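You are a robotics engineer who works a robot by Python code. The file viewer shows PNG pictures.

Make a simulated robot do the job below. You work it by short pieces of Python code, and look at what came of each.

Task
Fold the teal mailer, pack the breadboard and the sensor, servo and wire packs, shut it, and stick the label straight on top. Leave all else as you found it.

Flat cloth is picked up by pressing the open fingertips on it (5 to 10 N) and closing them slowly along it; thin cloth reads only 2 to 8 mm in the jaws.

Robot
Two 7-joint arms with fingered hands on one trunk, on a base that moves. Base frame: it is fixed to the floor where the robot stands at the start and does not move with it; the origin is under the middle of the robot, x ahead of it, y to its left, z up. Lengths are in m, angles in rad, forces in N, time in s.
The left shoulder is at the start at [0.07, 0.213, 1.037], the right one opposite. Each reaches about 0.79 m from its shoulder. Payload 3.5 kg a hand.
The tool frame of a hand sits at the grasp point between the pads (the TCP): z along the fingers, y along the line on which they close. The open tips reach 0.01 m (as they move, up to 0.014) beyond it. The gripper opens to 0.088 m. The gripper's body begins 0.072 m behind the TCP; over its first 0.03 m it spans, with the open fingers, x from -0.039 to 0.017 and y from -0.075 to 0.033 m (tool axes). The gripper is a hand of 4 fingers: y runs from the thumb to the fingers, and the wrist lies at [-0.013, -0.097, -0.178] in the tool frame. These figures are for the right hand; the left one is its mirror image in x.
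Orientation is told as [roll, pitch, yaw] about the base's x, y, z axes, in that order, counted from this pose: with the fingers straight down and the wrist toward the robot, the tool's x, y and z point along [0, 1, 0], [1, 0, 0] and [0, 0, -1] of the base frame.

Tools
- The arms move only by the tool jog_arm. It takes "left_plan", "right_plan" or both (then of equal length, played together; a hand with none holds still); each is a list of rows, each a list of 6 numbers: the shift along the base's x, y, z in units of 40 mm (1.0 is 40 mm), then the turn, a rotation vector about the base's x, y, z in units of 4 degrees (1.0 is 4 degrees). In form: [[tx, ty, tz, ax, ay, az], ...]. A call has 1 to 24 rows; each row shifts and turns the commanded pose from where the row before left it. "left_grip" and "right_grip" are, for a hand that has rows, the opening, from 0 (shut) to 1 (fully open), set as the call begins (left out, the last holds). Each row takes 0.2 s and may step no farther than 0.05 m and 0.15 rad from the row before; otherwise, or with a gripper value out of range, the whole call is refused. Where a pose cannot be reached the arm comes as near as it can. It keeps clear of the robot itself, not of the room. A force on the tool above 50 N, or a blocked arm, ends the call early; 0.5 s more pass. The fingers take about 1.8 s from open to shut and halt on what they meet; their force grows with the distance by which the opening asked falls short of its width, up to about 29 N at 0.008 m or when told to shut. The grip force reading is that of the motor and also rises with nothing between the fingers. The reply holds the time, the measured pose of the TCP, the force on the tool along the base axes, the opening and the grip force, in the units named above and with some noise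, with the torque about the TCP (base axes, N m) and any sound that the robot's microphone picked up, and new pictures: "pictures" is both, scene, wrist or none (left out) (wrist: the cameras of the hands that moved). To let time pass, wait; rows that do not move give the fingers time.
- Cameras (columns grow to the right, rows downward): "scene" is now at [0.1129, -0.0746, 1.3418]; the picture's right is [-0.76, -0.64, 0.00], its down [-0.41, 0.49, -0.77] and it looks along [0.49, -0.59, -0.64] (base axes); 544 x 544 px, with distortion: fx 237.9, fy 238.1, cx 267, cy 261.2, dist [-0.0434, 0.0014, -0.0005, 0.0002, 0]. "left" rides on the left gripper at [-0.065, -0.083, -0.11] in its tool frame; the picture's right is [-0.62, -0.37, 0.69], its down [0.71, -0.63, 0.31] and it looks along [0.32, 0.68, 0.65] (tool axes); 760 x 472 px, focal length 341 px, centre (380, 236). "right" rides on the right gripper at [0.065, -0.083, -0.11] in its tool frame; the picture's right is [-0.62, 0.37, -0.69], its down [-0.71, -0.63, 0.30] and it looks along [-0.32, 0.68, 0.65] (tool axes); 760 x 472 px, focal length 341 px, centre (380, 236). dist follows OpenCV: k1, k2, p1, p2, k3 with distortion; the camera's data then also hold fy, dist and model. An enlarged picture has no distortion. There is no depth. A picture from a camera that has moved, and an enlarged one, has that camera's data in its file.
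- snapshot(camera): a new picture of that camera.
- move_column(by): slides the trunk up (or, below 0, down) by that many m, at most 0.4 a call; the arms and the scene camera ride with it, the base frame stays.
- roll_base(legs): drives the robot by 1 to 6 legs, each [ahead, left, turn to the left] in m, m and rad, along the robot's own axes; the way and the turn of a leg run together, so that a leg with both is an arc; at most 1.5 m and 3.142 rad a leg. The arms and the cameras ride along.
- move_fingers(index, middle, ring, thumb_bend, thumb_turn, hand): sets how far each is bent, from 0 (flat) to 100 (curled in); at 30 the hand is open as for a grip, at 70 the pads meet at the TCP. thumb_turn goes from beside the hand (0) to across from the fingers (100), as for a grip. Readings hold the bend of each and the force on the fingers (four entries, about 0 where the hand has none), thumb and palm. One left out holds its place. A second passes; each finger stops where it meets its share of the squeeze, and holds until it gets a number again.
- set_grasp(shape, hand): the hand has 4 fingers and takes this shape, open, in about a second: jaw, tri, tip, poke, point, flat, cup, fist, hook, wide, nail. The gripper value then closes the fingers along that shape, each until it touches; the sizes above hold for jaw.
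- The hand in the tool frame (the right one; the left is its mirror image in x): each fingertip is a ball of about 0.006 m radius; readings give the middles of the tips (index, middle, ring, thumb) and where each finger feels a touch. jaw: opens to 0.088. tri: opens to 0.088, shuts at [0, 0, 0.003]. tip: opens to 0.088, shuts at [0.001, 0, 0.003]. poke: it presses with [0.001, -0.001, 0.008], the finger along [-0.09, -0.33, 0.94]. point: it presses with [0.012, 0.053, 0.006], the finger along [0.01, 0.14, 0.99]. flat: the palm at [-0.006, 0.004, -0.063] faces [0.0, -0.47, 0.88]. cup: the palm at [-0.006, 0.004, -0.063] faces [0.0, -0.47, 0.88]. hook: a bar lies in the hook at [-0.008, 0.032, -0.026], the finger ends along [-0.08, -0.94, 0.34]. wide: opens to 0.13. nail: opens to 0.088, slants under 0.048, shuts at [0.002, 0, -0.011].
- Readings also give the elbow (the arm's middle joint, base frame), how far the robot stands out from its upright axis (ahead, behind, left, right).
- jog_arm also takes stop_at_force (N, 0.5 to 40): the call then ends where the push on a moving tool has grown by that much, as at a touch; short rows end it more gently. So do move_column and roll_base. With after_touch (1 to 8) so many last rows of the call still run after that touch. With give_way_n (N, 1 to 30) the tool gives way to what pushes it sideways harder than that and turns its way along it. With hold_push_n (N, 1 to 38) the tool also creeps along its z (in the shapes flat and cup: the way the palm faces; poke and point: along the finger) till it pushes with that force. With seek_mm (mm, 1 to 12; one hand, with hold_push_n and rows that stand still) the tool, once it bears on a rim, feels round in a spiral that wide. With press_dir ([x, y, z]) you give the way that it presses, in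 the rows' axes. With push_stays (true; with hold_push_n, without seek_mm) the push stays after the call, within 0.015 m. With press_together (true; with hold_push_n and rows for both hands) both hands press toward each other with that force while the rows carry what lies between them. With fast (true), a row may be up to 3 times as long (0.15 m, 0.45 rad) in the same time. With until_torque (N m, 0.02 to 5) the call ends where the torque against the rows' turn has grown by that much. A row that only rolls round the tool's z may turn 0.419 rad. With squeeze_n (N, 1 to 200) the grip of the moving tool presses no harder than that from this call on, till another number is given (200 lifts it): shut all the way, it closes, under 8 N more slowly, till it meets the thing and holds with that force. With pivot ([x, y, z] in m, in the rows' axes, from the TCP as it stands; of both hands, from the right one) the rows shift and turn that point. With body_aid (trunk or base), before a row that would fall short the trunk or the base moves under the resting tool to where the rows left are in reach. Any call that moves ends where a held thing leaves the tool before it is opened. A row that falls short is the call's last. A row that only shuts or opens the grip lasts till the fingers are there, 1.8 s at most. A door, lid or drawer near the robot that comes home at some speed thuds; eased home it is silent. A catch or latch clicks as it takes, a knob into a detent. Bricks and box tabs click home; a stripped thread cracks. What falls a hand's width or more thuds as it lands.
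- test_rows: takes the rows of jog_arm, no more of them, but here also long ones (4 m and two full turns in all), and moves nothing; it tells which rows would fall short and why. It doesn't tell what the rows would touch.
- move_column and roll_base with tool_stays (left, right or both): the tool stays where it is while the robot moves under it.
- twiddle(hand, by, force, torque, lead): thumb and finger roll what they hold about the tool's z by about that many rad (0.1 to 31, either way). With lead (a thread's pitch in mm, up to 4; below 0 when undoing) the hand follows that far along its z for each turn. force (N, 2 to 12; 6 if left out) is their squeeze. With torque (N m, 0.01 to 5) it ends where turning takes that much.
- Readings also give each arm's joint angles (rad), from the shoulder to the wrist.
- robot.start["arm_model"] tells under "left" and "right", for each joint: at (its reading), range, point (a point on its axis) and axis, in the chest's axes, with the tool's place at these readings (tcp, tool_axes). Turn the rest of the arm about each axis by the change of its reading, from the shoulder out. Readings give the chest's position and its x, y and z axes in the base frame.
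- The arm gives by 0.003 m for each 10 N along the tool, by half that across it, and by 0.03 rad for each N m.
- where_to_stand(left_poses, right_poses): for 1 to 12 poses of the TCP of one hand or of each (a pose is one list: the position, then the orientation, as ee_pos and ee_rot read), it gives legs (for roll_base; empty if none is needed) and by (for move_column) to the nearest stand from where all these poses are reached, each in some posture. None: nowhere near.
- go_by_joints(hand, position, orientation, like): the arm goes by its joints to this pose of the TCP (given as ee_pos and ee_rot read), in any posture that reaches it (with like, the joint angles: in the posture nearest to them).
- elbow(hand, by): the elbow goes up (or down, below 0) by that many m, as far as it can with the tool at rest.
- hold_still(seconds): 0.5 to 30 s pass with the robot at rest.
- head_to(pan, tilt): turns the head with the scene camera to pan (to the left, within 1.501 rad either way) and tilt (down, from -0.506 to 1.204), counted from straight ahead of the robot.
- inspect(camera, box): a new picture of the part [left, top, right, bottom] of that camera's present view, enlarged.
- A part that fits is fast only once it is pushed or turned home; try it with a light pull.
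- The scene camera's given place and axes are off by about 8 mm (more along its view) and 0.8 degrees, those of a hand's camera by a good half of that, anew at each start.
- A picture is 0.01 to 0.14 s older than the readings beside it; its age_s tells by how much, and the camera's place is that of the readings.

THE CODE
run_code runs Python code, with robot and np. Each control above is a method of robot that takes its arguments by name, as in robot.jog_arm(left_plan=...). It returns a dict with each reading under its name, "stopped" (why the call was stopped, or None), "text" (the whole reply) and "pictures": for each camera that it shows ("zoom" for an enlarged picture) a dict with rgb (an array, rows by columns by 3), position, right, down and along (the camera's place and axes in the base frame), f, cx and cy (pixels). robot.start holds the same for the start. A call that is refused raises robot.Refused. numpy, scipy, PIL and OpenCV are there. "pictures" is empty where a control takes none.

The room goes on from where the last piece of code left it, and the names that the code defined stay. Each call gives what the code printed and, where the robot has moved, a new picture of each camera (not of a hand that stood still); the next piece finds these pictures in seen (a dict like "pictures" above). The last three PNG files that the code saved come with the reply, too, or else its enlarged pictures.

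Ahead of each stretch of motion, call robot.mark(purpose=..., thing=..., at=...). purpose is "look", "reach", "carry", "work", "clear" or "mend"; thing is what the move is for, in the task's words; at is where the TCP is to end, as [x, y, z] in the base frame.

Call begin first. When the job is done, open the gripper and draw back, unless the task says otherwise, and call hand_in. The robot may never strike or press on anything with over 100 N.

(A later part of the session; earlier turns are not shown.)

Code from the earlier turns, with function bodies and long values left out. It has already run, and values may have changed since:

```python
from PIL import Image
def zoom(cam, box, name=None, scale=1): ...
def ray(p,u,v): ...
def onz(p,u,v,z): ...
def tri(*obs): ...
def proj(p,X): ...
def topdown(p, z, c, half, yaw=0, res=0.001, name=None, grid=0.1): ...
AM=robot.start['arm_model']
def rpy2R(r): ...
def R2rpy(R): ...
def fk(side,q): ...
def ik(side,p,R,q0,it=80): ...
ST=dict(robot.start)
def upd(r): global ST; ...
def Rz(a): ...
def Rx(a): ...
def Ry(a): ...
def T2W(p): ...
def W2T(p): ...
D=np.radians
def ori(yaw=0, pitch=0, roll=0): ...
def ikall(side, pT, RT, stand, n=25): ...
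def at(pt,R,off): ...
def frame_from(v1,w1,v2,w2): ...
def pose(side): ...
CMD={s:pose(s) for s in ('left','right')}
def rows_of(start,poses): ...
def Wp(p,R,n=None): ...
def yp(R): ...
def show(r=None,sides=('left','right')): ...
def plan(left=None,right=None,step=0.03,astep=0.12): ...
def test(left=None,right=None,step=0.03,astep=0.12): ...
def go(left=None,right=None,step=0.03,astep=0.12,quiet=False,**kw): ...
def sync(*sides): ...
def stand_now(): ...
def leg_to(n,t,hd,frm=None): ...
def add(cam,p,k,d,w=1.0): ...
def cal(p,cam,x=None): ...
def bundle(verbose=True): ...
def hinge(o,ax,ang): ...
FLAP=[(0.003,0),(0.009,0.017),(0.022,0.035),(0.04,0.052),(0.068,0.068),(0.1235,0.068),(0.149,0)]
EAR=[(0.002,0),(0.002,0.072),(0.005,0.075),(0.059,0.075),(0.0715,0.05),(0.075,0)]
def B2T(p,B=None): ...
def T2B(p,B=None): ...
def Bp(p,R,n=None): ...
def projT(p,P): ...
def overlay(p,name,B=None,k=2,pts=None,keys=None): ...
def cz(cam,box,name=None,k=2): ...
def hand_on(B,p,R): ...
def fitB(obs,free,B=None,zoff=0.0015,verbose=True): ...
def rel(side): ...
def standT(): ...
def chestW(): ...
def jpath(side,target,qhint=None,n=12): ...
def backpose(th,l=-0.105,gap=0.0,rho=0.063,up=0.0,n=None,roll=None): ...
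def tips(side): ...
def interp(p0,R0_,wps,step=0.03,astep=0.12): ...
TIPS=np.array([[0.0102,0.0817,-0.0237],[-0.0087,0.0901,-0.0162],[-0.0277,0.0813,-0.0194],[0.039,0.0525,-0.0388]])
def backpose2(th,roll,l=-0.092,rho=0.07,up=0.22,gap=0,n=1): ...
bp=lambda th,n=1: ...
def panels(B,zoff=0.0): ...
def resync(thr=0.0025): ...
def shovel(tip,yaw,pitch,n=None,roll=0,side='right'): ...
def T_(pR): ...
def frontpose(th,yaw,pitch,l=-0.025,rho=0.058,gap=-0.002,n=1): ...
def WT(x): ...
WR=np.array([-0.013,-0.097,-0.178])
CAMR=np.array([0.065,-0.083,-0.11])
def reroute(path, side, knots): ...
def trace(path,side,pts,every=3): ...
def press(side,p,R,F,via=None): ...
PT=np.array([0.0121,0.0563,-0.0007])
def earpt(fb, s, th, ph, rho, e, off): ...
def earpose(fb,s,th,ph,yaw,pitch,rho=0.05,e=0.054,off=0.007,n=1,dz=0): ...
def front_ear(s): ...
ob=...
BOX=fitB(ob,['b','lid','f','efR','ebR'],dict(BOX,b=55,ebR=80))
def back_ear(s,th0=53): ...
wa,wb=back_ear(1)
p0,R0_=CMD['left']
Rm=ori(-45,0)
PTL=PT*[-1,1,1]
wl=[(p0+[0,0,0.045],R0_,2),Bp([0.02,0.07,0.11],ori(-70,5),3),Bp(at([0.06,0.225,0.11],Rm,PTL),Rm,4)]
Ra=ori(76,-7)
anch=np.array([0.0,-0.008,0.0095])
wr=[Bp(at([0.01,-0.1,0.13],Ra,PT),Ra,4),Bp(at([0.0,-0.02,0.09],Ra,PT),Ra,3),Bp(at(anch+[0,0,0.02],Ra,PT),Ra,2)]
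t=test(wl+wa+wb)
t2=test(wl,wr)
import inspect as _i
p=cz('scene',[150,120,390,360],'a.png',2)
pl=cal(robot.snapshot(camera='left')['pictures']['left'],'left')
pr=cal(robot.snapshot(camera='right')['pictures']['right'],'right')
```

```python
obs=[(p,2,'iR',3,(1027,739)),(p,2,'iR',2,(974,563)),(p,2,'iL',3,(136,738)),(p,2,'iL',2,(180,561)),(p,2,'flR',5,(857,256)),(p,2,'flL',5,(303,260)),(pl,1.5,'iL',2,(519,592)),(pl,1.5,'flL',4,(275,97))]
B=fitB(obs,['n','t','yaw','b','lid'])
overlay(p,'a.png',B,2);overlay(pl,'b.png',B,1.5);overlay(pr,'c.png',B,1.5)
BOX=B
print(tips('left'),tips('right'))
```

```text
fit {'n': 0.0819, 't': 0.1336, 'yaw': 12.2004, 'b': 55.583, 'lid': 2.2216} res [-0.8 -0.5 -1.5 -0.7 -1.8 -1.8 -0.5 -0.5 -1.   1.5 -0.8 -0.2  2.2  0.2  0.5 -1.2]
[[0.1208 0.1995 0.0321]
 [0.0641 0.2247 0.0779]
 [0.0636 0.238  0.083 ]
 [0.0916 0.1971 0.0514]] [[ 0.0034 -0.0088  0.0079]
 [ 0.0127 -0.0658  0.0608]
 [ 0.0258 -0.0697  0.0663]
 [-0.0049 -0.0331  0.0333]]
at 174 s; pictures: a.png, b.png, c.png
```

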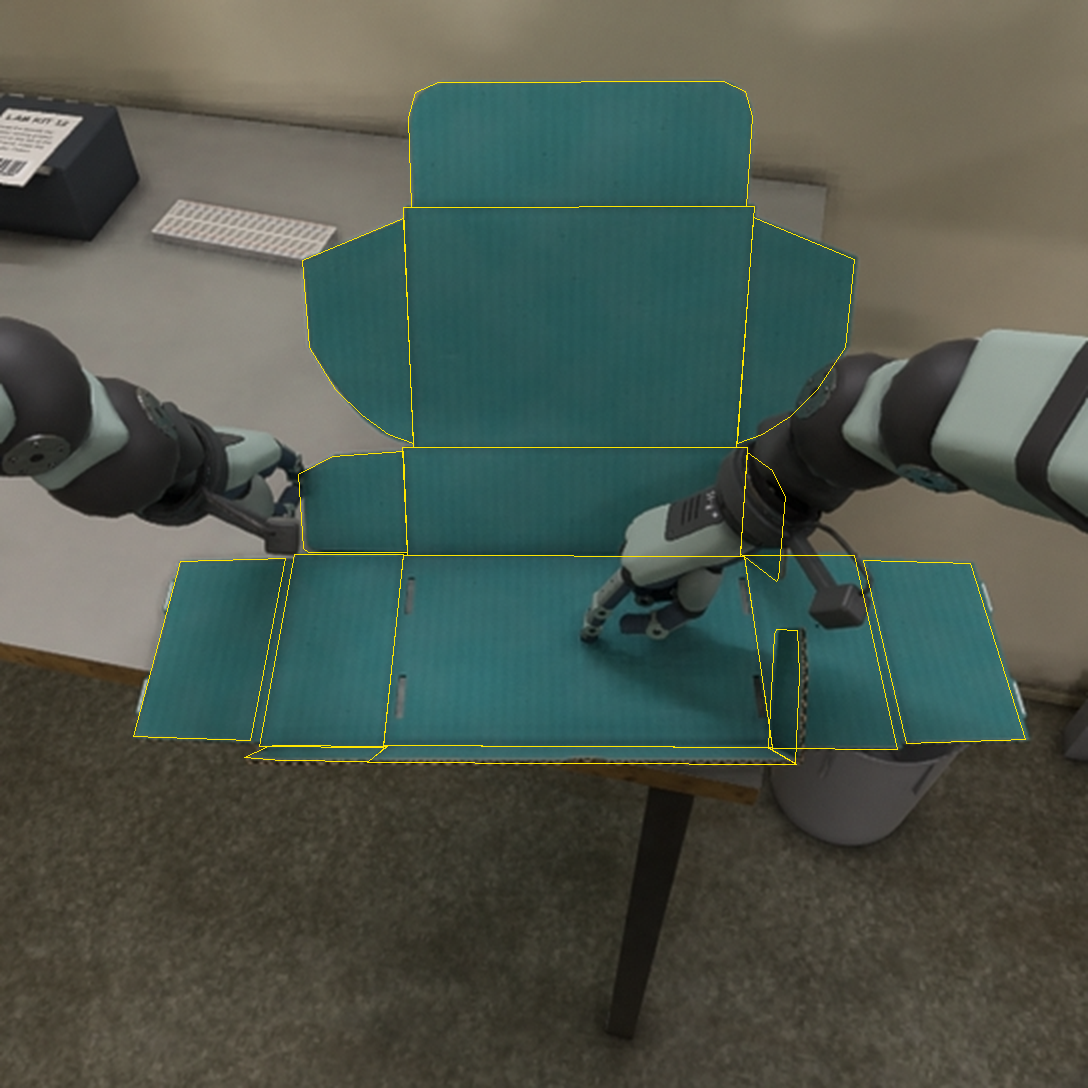

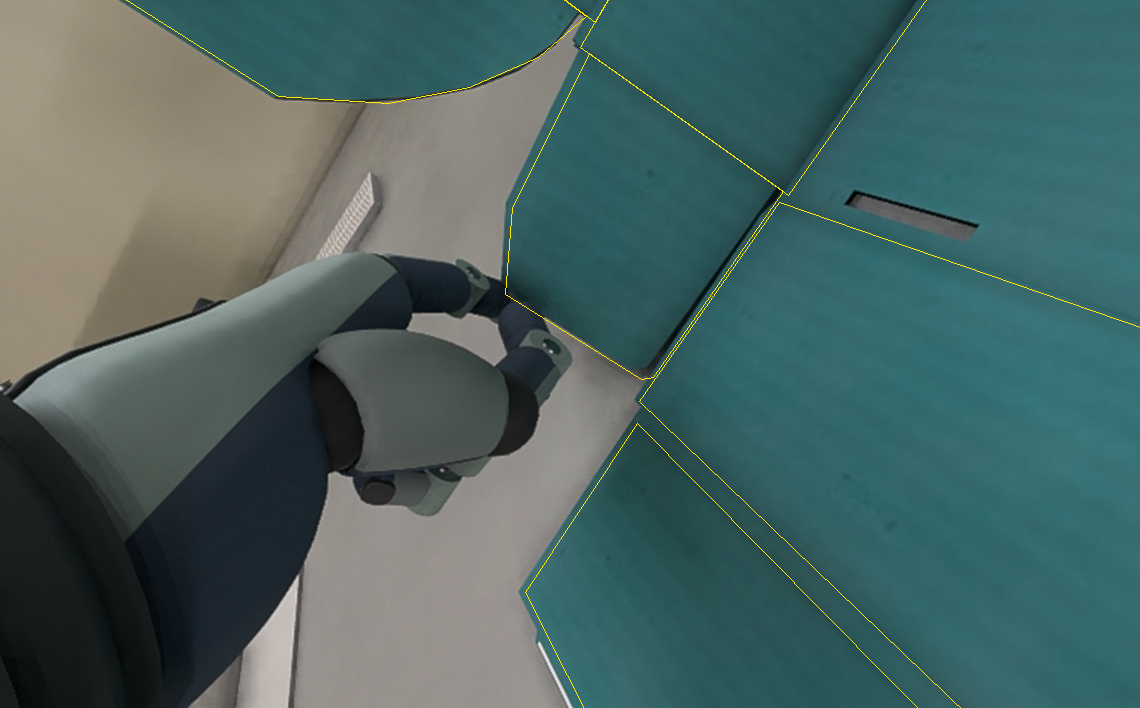

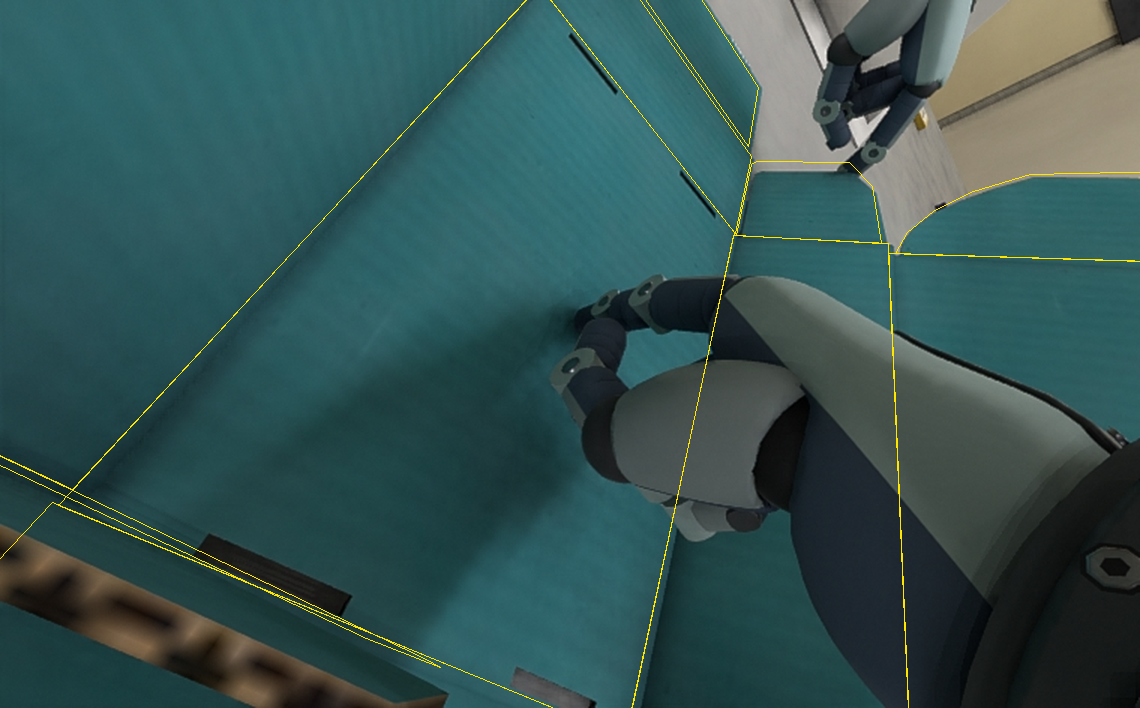

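```python
print(EAR)
def ptL(tip,yaw,pitch,n=1,roll=0):
    R=ori(yaw,pitch,roll);return Bp(at(tip,R,PTL),R,n)
print(PTL)
w=[ptL([0.124,0.210,0.035],-13,-3,2),ptL([0.1325,0.207,0.038],-15,-8,2),ptL([0.1325,0.186,0.038],-15,-8,2)]
robot.mark(purpose='mend',thing='teal mailer, back-left ear',at=list(w[-1][0]))
r=go(left=w)
print(tips('left'))
pl=cal(robot.snapshot(camera='left')['pictures']['left'],'left');overlay(pl,'b.png',BOX,1.5)
```

```text
[(0.002, 0), (0.002, 0.072), (0.005, 0.075), (0.059, 0.075), (0.0715, 0.05), (0.075, 0)]
[-0.0121  0.0563 -0.0007]
left T [0.1191 0.3562 0.0444] rpy [ 0.2  8.1 -2.8] err [ 2.1 -2.  -0.7] F [0.4 0.  0. ] w 0.0808 ff [0.0, 0.1, 0.0, 0.1, 0.1, 0.1] q [ 2.    0.53  0.65  1.39  0.55 -0.13 -0.77] elb [-0.19  0.42  0.4 ]
  + right_still pressing with 15
  + right_touch [[0.0134, 0.0576, 0.0033], None, None, None]
  + left joints allow a turn about the tool's z of [1.222, -1.222]
[[0.1309 0.1856 0.0365]
 [0.0864 0.2168 0.0924]
 [0.0877 0.2299 0.0978]
 [0.1077 0.1882 0.0616]]
at 176 s; pictures: scene, left, b.png
```

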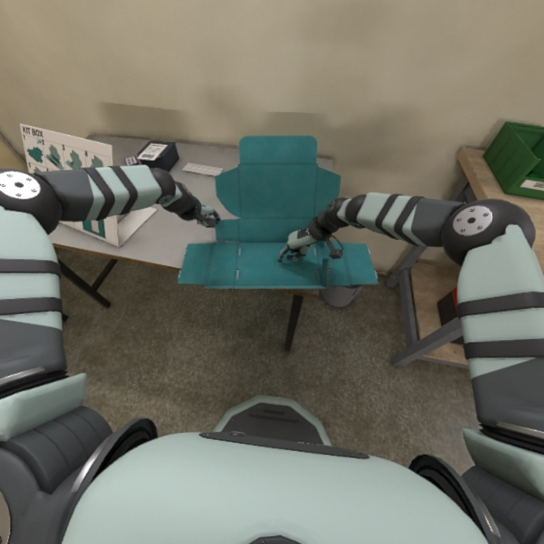

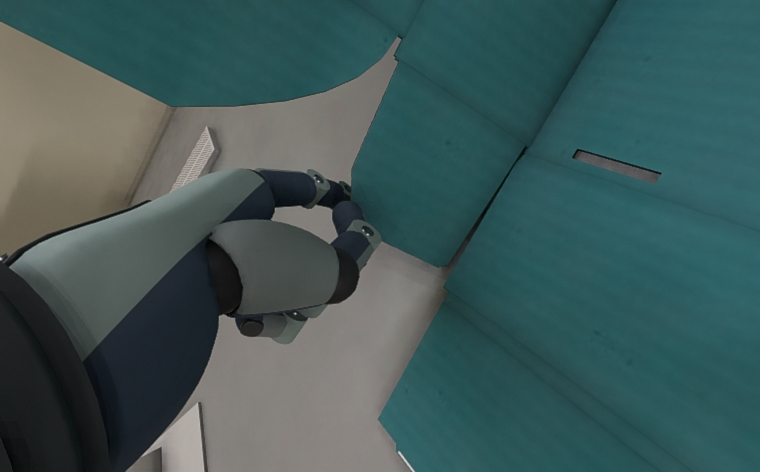

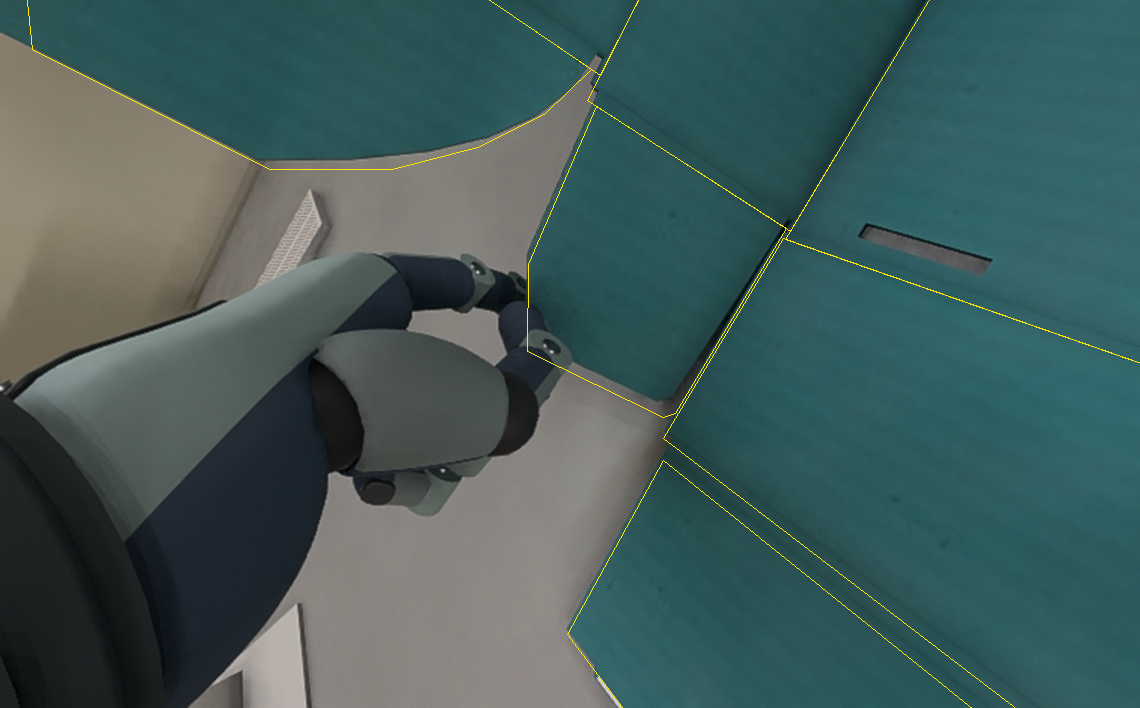

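```python
BOX['b']=53
wa,wb=back_ear(1)
w0=[earpose(1,1,54,6,16,-7,off=0.018,e=0.062,rho=0.056),earpose(1,1,55,20,20,-5,off=0.015,e=0.059,rho=0.052),earpose(1,1,56,35,26,-4,off=0.012,e=0.057,rho=0.049)]
w=w0+wa[5:]
for x in w[::2]+[w[-1]]:
    print(np.round(T2B(W2T(x[0]+x[1]@PTL)),3))
test(left=w+wb)
robot.mark(purpose='work',thing='teal mailer, back-left ear',at=list(w[-1][0]))
r=go(left=w)
p1=cz('scene',[150,120,390,360],'a.png',2)
pr1=cal(robot.snapshot(camera='right')['pictures']['right'],'right');Image.fromarray(pr1['rgb']).resize((1140,708)).save('c.png')
show()
```

```text
[0.122 0.184 0.04 ]
[0.088 0.174 0.055]
[0.067 0.151 0.066]
[0.061 0.123 0.071]
[0.067 0.099 0.069]
[0.078 0.082 0.062]
[0.089 0.073 0.055]
[0.089 0.073 0.055]
TEST {'left': 18} every row is in reach
left fingertips at the last pose, as now bent (base frame): [[0.39, -0.712, 0.85], [0.374, -0.658, 0.904], [0.383, -0.649, 0.909], [0.373, -0.695, 0.874]]
left T [0.1213 0.269  0.0617] rpy [  0.1   8.1 -41.6] err [ 1.1 -1.2 -0.1] F [-0.6  0.5  0.7] w 0.0 ff [0.6, 0.0, 0.0, 0.1, 0.0, 0.0] q [ 2.    0.4   0.62  1.3   0.34 -0.45 -1.21] elb [-0.17  0.39  0.4 ]
  + left_touch [[-0.0086, 0.0598, 0.0039], None, None, None]
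  + right_still pressing with 15
  + right_touch [[0.013, 0.0574, 0.0038], None, None, None]
  + left joints allow a turn about the tool's z of [0.873, -1.92]
left T [0.1213 0.269  0.0617] rpy [  0.1   8.1 -41.6] err [ 1.1 -1.2 -0.1] F [-0.6  0.5  0.7] w 0.0 ff [0.6, 0.0, 0.0, 0.1, 0.0, 0.0] q [ 2.    0.4   0.62  1.3   0.34 -0.45 -1.21] elb [-0.17  0.39  0.4 ]
right T [0.1007 0.0747 0.0118] rpy [-0.1  5.2 91.5] err [ 0.8  2.8 -0.6] F [ 0.5  1.6 14.4] w 0.0806 ff [14.4, 0.0, 0.0, 0.0, 0.0, 0.1] q [ 1.83  0.13  0.63  1.17  0.11 -0.64 -1.52] elb [-0.08 -0.15  0.36]
at 179 s; pictures: scene, right, left, a.png, c.png
```

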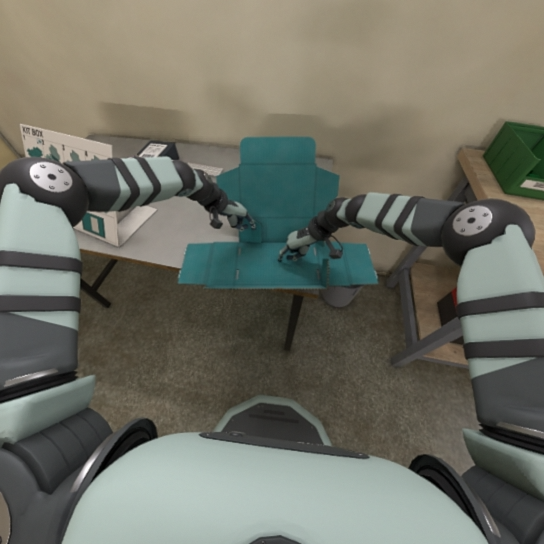

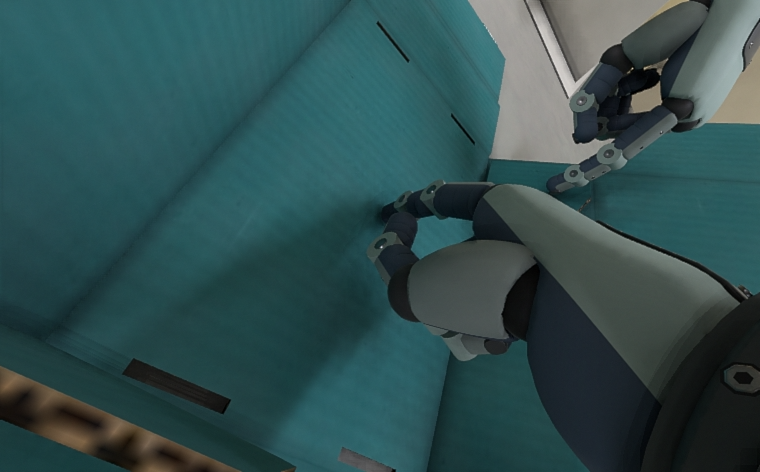

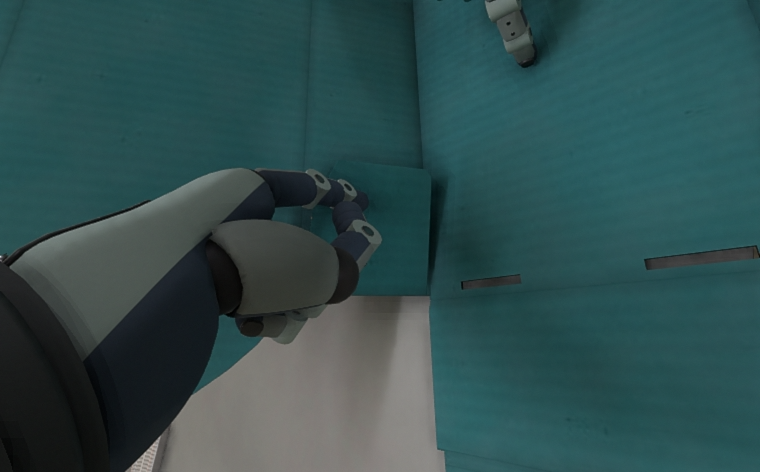

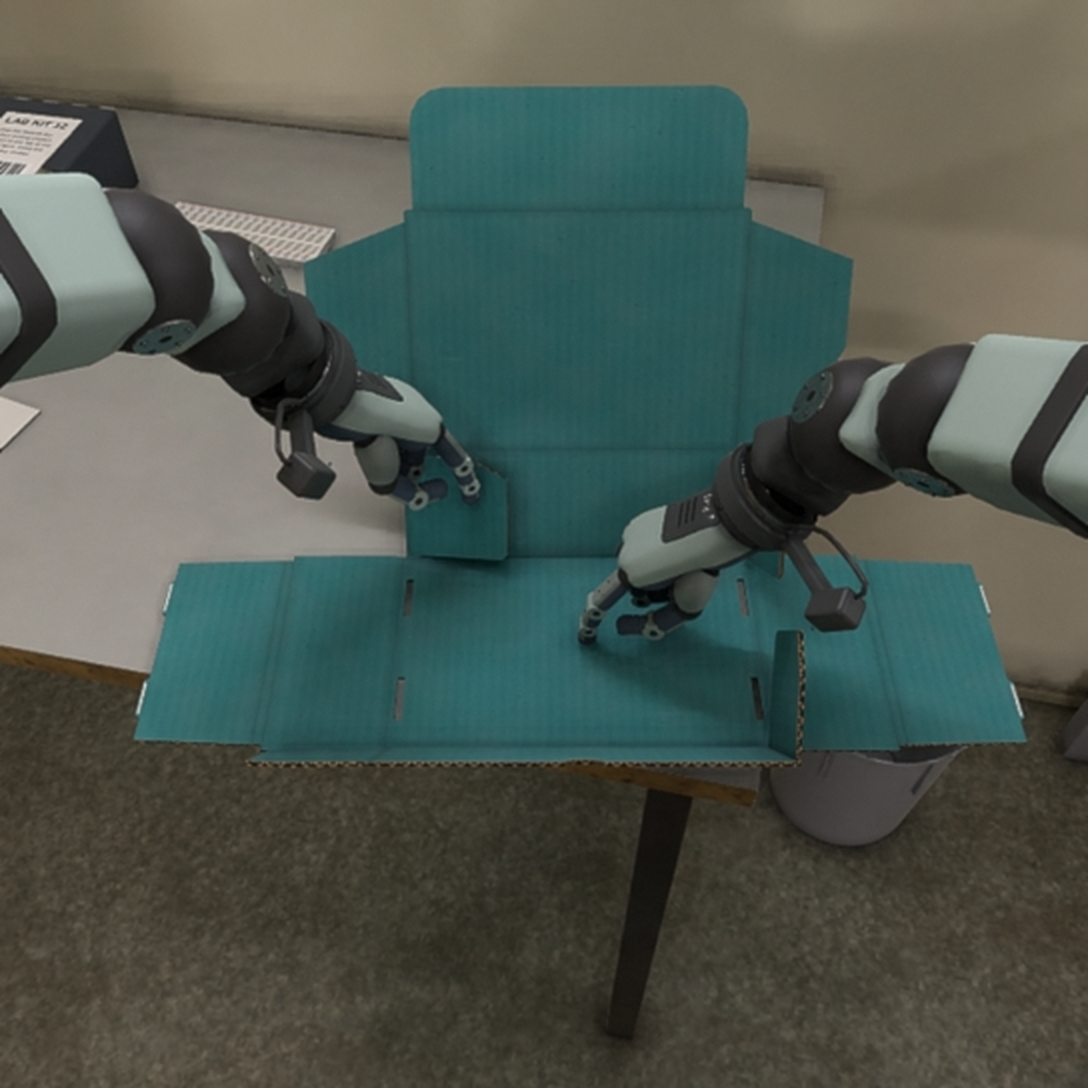

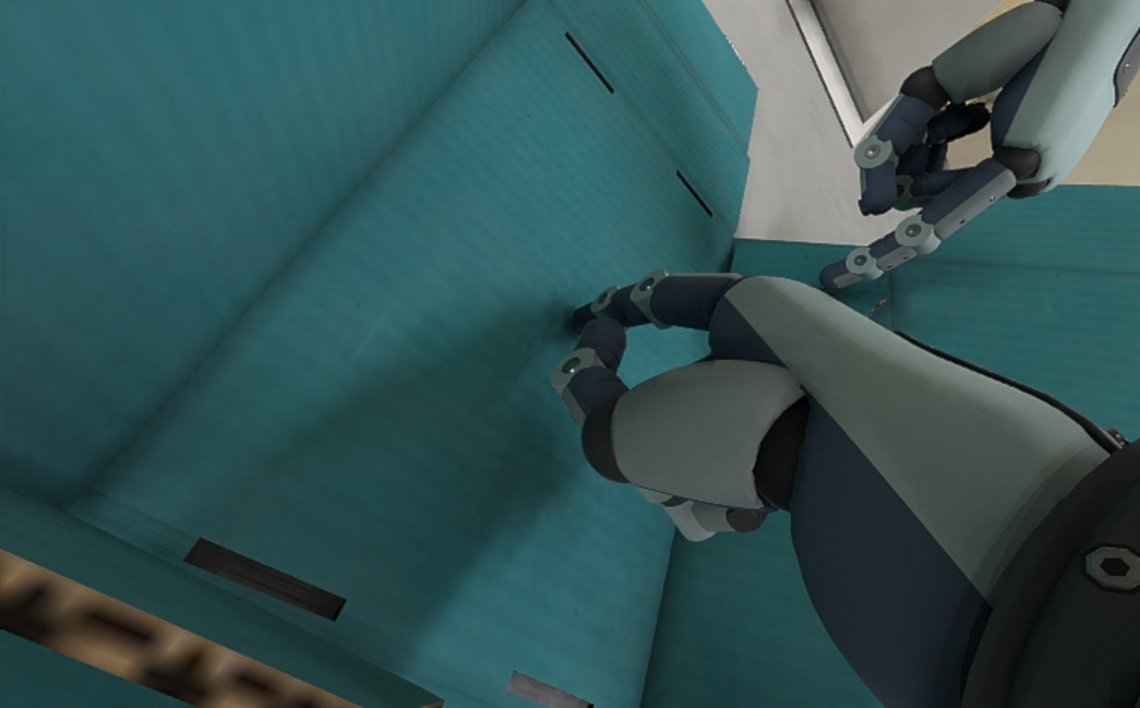

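```python
obs=[(p1,2,'iR',3,(1025,742)),(p1,2,'iR',2,(973,565)),(p1,2,'iL',3,(136,741)),(p1,2,'iL',2,(179,563)),(p1,2,'flR',5,(853,260)),(p1,2,'flL',5,(304,262))]
B=fitB(obs,['b','lid','n','t','yaw'])
obs0=[(p,2,'iR',3,(1027,739)),(p,2,'iR',2,(974,563)),(p,2,'iL',3,(136,738)),(p,2,'iL',2,(180,561)),(p,2,'flR',5,(857,256)),(p,2,'flL',5,(303,260))]
B0=fitB(obs0,['b','lid','n','t','yaw'])
def pdist(X,poly):
    # distance from points X (n,3) to planar polygon
    X=np.atleast_2d(X);n=np.cross(poly[1]-poly[0],poly[2]-poly[1]);
    if np.linalg.norm(n)<1e-9: n=np.cross(poly[1]-poly[0],poly[3]-poly[1])
    n/=np.linalg.norm(n);h=(X-poly[0])@n;Y=X-np.outer(h,n)
    ins=np.ones(len(X),bool);d=np.full(len(X),9.)
    c=poly.mean(0)
    for a,b in zip(poly,np.roll(poly,-1,0)):
        e=b-a;m=np.cross(n,e);m*=np.sign(m@(c-a));ins&=((Y-a)@m>=0)
        t=np.clip((X-a)@e/(e@e),0,1);d=np.minimum(d,np.linalg.norm(X-a-np.outer(t,e),axis=1))
    return np.where(ins,np.abs(h),d)
def shaft(x,side='left'):
    m=np.array([-1,1,1]) if side=='left' else 1
    d=np.array([0.01,0.14,0.99]);return np.array([W2T(x[0]+x[1]@((PT-d*s)*m)) for s in np.linspace(0,0.06,13)])
for th,ph,yw,o,rho in ((53,0,55,0.034,0.05),(53,0,55,0.026,0.055),(54,5,55,0.02,0.054),(55,20,56,0.016,0.052),(56,35,58,0.013,0.05),(57,50,60,0.011,0.05),(57,65,62,0.009,0.05),(56,80,64,0.007,0.05),(55,95,67,0.007,0.05),(54,108,70,0.007,0.05),(53,120,73,0.006,0.05),(52,131,75,0.006,0.05),(51,141,77,0.006,0.05),(50,150,78,0.006,0.05),(49,158,78,0.006,0.05)):
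    x=earpose(-1,1,th,ph,yw,-8,off=o,rho=rho);b=dict(BOX,f=th,efL=ph)
    print(th,ph,np.round(T2B(W2T(x[0]+x[1]@PTL)),3),round(pdist(shaft(x),panels(b)['efL']).min(),4),round(pdist(shaft(x),panels(b)['f']).min(),4))
```

```text
fit {'b': 55.8071, 'lid': -0.696, 'n': 0.081, 't': 0.1314, 'yaw': 12.2815} res [ 0.7 -0.6 -0.7 -0.3 -0.8 -1.1  0.7  0.5  0.   1.2  0.   0.9]
fit {'b': 57.2162, 'lid': -0.6958, 'n': 0.0815, 't': 0.1317, 'yaw': 12.3527} res [ 0.7 -0.4 -0.4 -0.7 -0.6 -0.8  0.3  0.3 -0.1  1.6  0.1  0.3]
53 0 [-0.137  0.174  0.021] 0.0147 0.0553
53 0 [-0.133  0.174  0.03 ] 0.0115 0.0547
54 5 [-0.124  0.176  0.036] 0.0071 0.0557
55 20 [-0.107  0.177  0.046] 0.0052 0.0563
56 35 [-0.091  0.172  0.054] 0.0038 0.0555
57 50 [-0.078  0.164  0.062] 0.0042 0.0551
57 65 [-0.069  0.151  0.068] 0.0049 0.0547
56 80 [-0.064  0.137  0.072] 0.0056 0.0545
55 95 [-0.064  0.123  0.074] 0.007 0.0545
54 108 [-0.066  0.11   0.073] 0.007 0.0535
53 120 [-0.07   0.099  0.071] 0.006 0.0498
52 131 [-0.075  0.09   0.068] 0.006 0.0447
51 141 [-0.081  0.082  0.065] 0.006 0.0386
50 150 [-0.087  0.077  0.06 ] 0.006 0.0322
49 158 [-0.093  0.073  0.056] 0.006 0.0258
at 179 s; pictures: none, as the robot has not moved
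```

```python
BOX.update(n=0.0815,t=0.133,yaw=12.3)
wb=[earpose(1,1,53+d,ph,yw,-6,off=0.007,rho=0.047) for d,ph,yw in ((-1,140,53),(0,120,52),(0,100,52),(0,80,52))]
tr=[ptL([0.050,0.158,0.082],-53,-6,1),ptL([-0.03,0.178,0.088],-55,-7,3),ptL([-0.115,0.19,0.084],-55,-8,3),ptL([-0.142,0.186,0.062],-55,-8,1),ptL([-0.140,0.178,0.036],-55,-8,2)]
sw=[earpose(-1,1,th,ph,yw,-8,off=o,rho=rho) for th,ph,yw,o,rho in ((53,0,55,0.026,0.055),(54,5,55,0.021,0.054),(55,20,56,0.018,0.052),(56,35,58,0.016,0.05),(57,50,60,0.013,0.05),(57,65,62,0.011,0.05),(56,80,64,0.008,0.05),(55,95,67,0.007,0.05),(54,108,70,0.007,0.05),(53,120,73,0.006,0.05),(52,131,75,0.006,0.05),(51,141,77,0.006,0.05),(50,150,78,0.006,0.05),(49,157,78,0.006,0.05))]
test(left=wb+tr+sw)
robot.mark(purpose='reach',thing='teal mailer, front-left ear',at=list(tr[-1][0]))
r=go(left=wb+tr)
pl=cal(robot.snapshot(camera='left')['pictures']['left'],'left');overlay(pl,'b.png',BOX,1.5)
print(tips('left'))
if abs(np.array(ST['left_contact_force'])).max()<2:
    robot.mark(purpose='work',thing='teal mailer, front-left ear',at=list(sw[-1][0]))
    r=go(left=sw)
p1=cz('scene',[150,120,390,360],'a.png',2)
```

```text
TEST {'left': 28} every row is in reach
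left fingertips at the last pose, as now bent (base frame): [[0.214, -0.778, 0.835], [0.23, -0.724, 0.891], [0.242, -0.721, 0.896], [0.209, -0.753, 0.86]]
left T [-0.1255  0.3214  0.0403] rpy [  0.4   7.9 -42.8] err [ 0.5 -2.4 -2.8] F [-1.  -0.1 -0.4] w 0.0805 ff [0.0, 0.0, 0.0, 0.0, 0.1, 0.1] q [ 2.54  1.07  0.25  2.33  0.49  0.04 -1.44] elb [-0.34  0.52  0.41]
  + right_still pressing with 15
  + right_touch [[0.0121, 0.0563, 0.0044], None, None, None]
  + left joints allow a turn about the tool's z of [2.443, -0.698]
[[-0.1409  0.1783  0.033 ]
 [-0.1555  0.2316  0.0884]
 [-0.1461  0.2408  0.0938]
 [-0.1575  0.196   0.0576]]
left T [-0.0343  0.2397  0.0629] rpy [  0.2   7.9 -65.4] err [ 1.8 -1.  -0.9] F [ 0.1 -0.3  0.5] w 0.0805 ff [0.6, 0.1, 0.1, 0.0, 0.0, 0.1] q [ 2.24  0.64  0.56  1.98  0.34 -0.28 -1.51] elb [-0.23  0.45  0.44]
  + left_touch [[-0.0147, 0.0557, 0.0054], None, None, None]
  + right_still pressing with 15
  + right_touch [[0.0123, 0.0567, 0.0039], None, None, None]
  + left joints allow a turn about the tool's z of [2.269, -3.316]
at 187 s; pictures: scene, left, b.png, a.png
```

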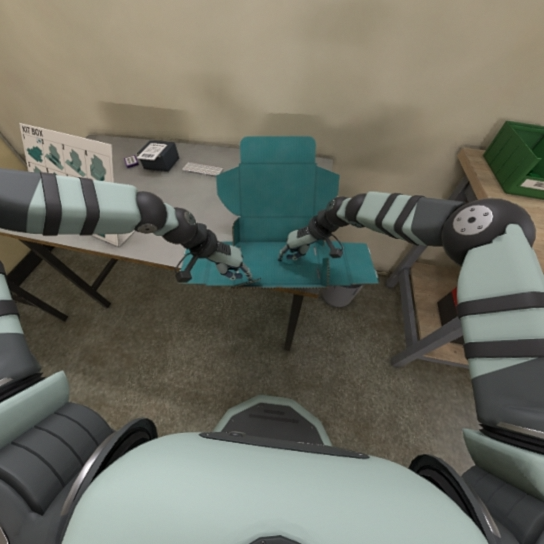

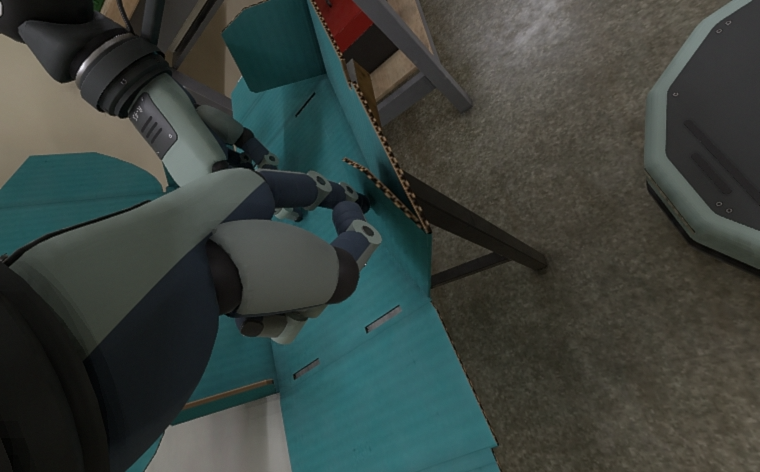

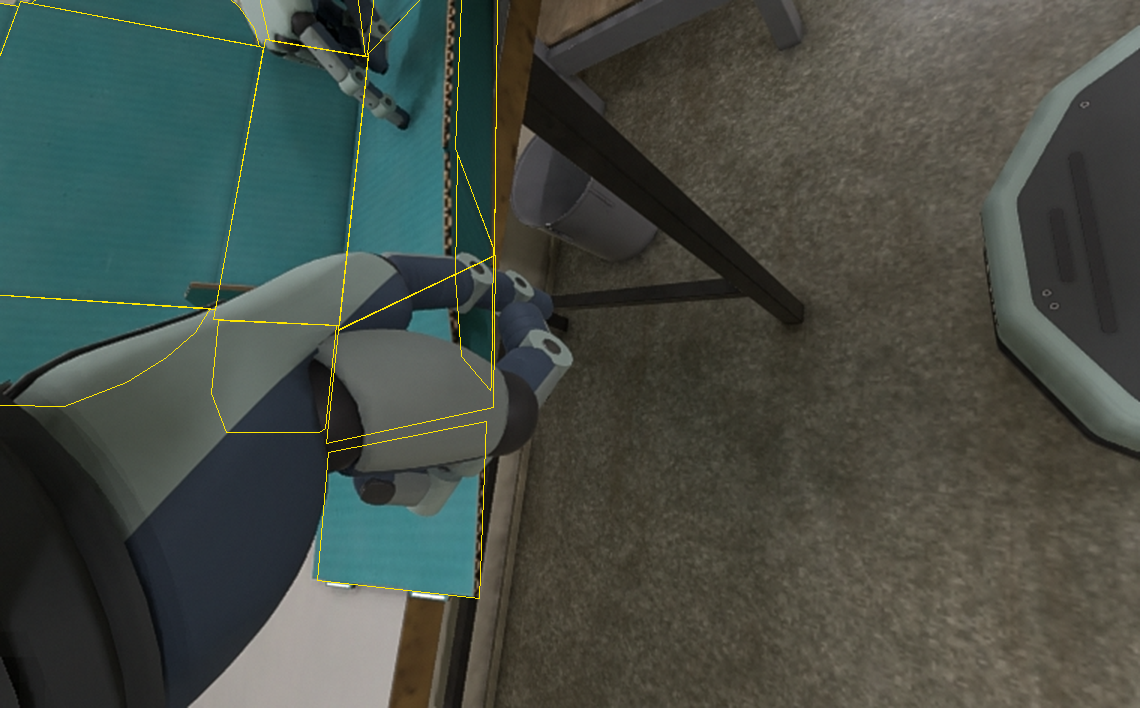

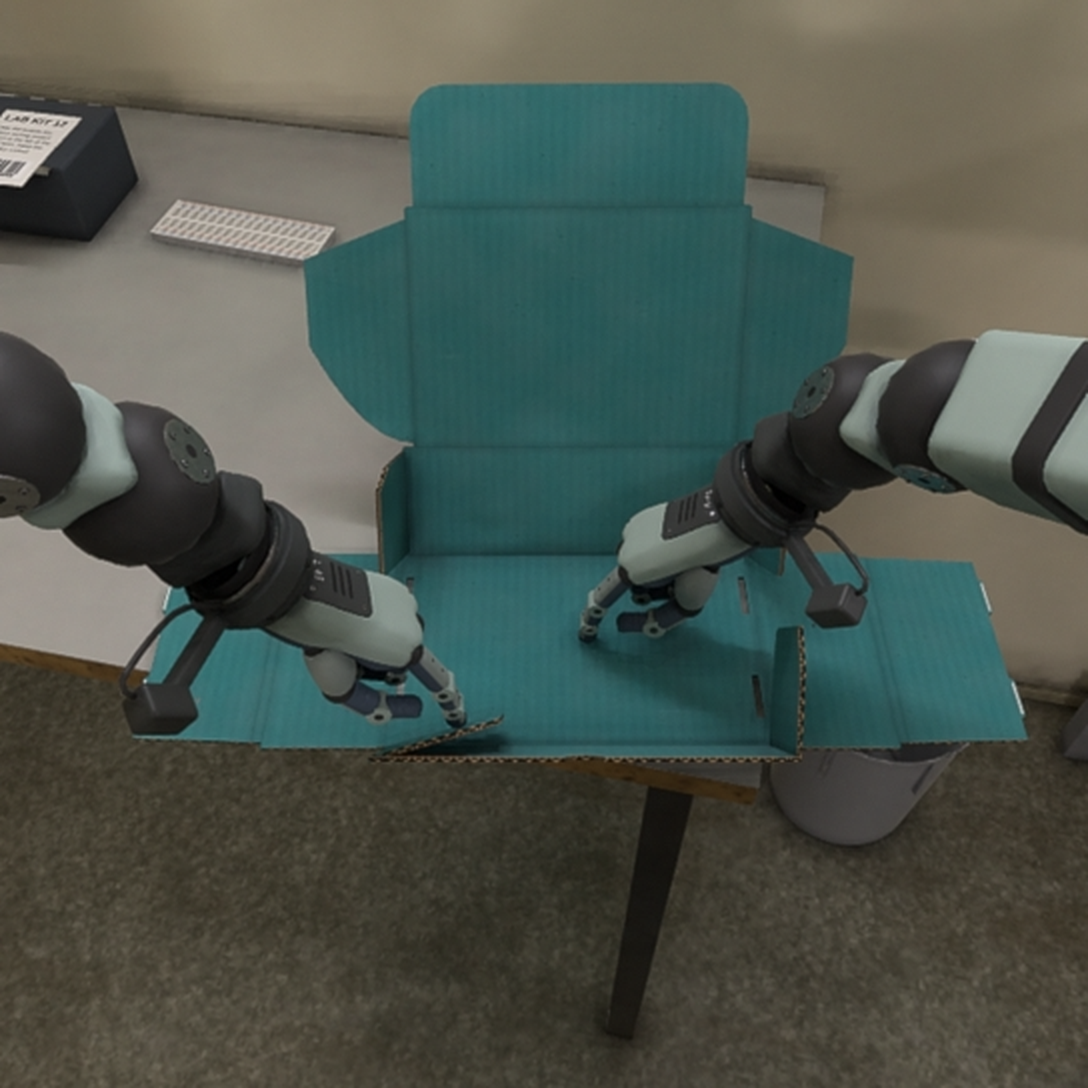

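```python
print('FLAP',FLAP,'TIPS',TIPS,'range',np.round(AM['left']['range'],2))
def chain(th,ps,s1=None):
    H0=np.array([0.1235,0.0015]);u=lambda a:np.array([np.cos(D(a)),np.sin(D(a))])
    H1=H0+0.079*u(th);H2=H1+0.0063*u(th+(ps/2 if s1 is None else s1));return H0,H1,H2,u(th),u(th+ps)
def ball_in(th,ps,d,off=0.0075):
    H0,H1,H2,uo,ui=chain(th,ps);return H2+d*ui+off*np.array([ui[1],-ui[0]])
def ball_out(th,r,off=0.0075):
    H0,H1,H2,uo,ui=chain(th,0);return H0+r*uo+off*np.array([uo[1],-uo[0]])
WIDE=np.array([0.009,0.072,-0.011])
def sidepose(s,a,lz,yaw,pitch,off,n=1,roll=0):
    R=ori(-s*yaw,pitch,roll);return Bp(at([a,s*lz[0],lz[1]],R,off),R,n)
back=[earpose(-1,1,th,ph,yw,-8,off=0.007) for th,ph,yw in ((52,138,76),(53,118,73),(53,98,69),(53,78,65))]
out=[ptL([-0.075,0.17,0.075],-62,-4,1),ptL([-0.088,0.24,0.06],-57,10,3),sidepose(1,-0.088,(0.305,0.008),55,26,WIDE,3)]
test(left=back+out)
for nm,a,lz,yw,pt,off in (('start',-0.056,(0.268,-0.022),55,30,WIDE),('mid',-0.03,ball_in(30,22,0.055),70,20,WIDE),('hook',0.004,ball_in(62,78,0.05),90,20,WIDE),('half',0,(0.105,0.07),90,39,np.zeros(3)),('end',0,(0.1205,0.045),90,0,np.zeros(3)),('deep',0,(0.1205,0.02),90,10,np.zeros(3))):
    x=sidepose(1,a,lz,yw,pt,off);pT,RT=WT(x);s=ikall('left',pT,RT,standT(),12)
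    print(nm,np.round(lz,3),'thumb',np.round(W2T(x[0]+x[1]@np.array([0,-0.071,-0.011])),3),'wrist',np.round(W2T(x[0]+x[1]@(WR*[-1,1,1])),3),[(round(m,2),np.round(q,2),np.round(e,2)) for m,q,e in s[:1]])
```

```text
FLAP [(0.003, 0), (0.009, 0.017), (0.022, 0.035), (0.04, 0.052), (0.068, 0.068), (0.1235, 0.068), (0.149, 0)] TIPS [[ 0.0102  0.0817 -0.0237]
 [-0.0087  0.0901 -0.0162]
 [-0.0277  0.0813 -0.0194]
 [ 0.039   0.0525 -0.0388]] range [[-1.15  2.97]
 [-0.4   2.57]
 [-2.57  2.57]
 [ 0.03  2.51]
 [-1.47  1.47]
 [-2.01  2.01]
 [-3.    3.  ]]
TEST {'left': 11} every row is in reach
left fingertips at the last pose, as now bent (base frame): [[0.224, -0.548, 0.766], [0.207, -0.475, 0.785], [0.217, -0.465, 0.789], [0.206, -0.521, 0.776]]
start [ 0.268 -0.022] thumb [-0.127  0.46  -0.094] wrist [-0.197  0.542  0.038] [(np.float64(0.74), array([ 1.52,  1.24,  0.43,  1.57, -0.72, -0.47, -1.81]), array([-0.35,  0.55,  0.28]))]
mid [0.236 0.084] thumb [-0.078  0.466  0.035] wrist [-0.11   0.542  0.183] [(np.float64(0.84), array([ 1.69,  1.39,  1.13,  1.67,  0.46, -0.67, -2.14]), array([-0.37,  0.56,  0.31]))]
hook [0.126 0.115] thumb [0.021 0.386 0.066] wrist [0.016 0.469 0.214] [(np.float64(1.04), array([ 1.93,  0.84,  0.61,  1.38, -0.13, -0.95, -1.77]), array([-0.24,  0.49,  0.36]))]
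half [0.105 0.07 ] thumb [0.046 0.296 0.034] wrist [0.032 0.421 0.147] [(np.float64(0.85), array([ 1.58,  0.75,  0.81,  1.24, -0.61, -0.91, -1.51]), array([-0.21,  0.47,  0.29]))]
end [0.12  0.045] thumb [0.041 0.32  0.056] wrist [0.048 0.348 0.223] [(np.float64(0.9), array([ 1.99,  0.5 ,  0.56,  1.43,  0.08, -0.69, -1.7 ]), array([-0.18,  0.42,  0.39]))]
deep [0.12 0.02] thumb [0.041 0.321 0.019] wrist [0.042 0.377 0.178] [(np.float64(0.98), array([ 1.85,  0.58,  0.58,  1.37, -0.11, -0.72, -1.72]), array([-0.19,  0.44,  0.36]))]
at 187 s; pictures: scene
```

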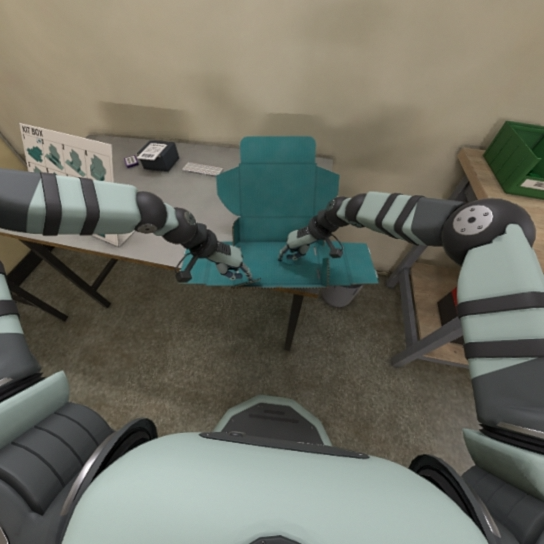

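```python
robot.mark(purpose='reach',thing='teal mailer, left side wall',at=list(out[-1][0]))
r=go(left=back+out)
r=upd(robot.set_grasp(shape='wide',hand='left'));show(r,('left',))
print(ST['left_fingertips']);print(tips('left'))
p1=cz('scene',[110,120,390,400],'a.png',2)
pl=cal(robot.snapshot(camera='left')['pictures']['left'],'left');overlay(pl,'b.png',dict(BOX,efL=85,ebL=85),1.5)
pr=cal(robot.snapshot(camera='right')['pictures']['right'],'right');overlay(pr,'c.png',dict(BOX,efL=85,ebL=85),1.5)
```

```text
left T [-0.1186  0.4451 -0.0339] rpy [  0.3 -26.  -42.7] err [ 1.  -1.2 -0.5] F [ 0.   0.  -0.7] w 0.0 ff [0.0, 0.0, 0.0, 0.1, 0.0, 0.1] q [ 2.48  1.96  0.34  1.74  0.59 -0.53 -2.43] elb [-0.49  0.53  0.21]
  + right_still pressing with 15
  + right_touch [[0.0132, 0.0567, 0.0039], None, None, None]
  + left joints allow a turn about the tool's z of [0.349, -1.745]
left T [-0.1188  0.445  -0.0335] rpy [  0.3 -26.  -42.7] err [ 0.8 -1.2 -0.1] F [ 0.3  0.6 -0.5] w 0.1071 ff [0.0, 0.0, 0.0, 0.0, 0.0, 0.1] q [ 2.48  1.96  0.34  1.74  0.59 -0.53 -2.43] elb [-0.49  0.53  0.21]
  + right_still pressing with 15
  + right_touch [[0.0131, 0.0566, 0.004], None, None, None]
[[-0.0039, 0.0687, -0.0106], [0.0082, 0.0657, -0.0092], [0.0228, 0.0615, -0.0086], [-0.0018, -0.0661, -0.0084]]
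[[-0.0997  0.2985  0.0061]
 [-0.091   0.3071  0.0036]
 [-0.0811  0.3184  0.0013]
 [-0.167   0.3982 -0.0549]]
at 191 s; pictures: scene, right, left, a.png, b.png, c.png
```

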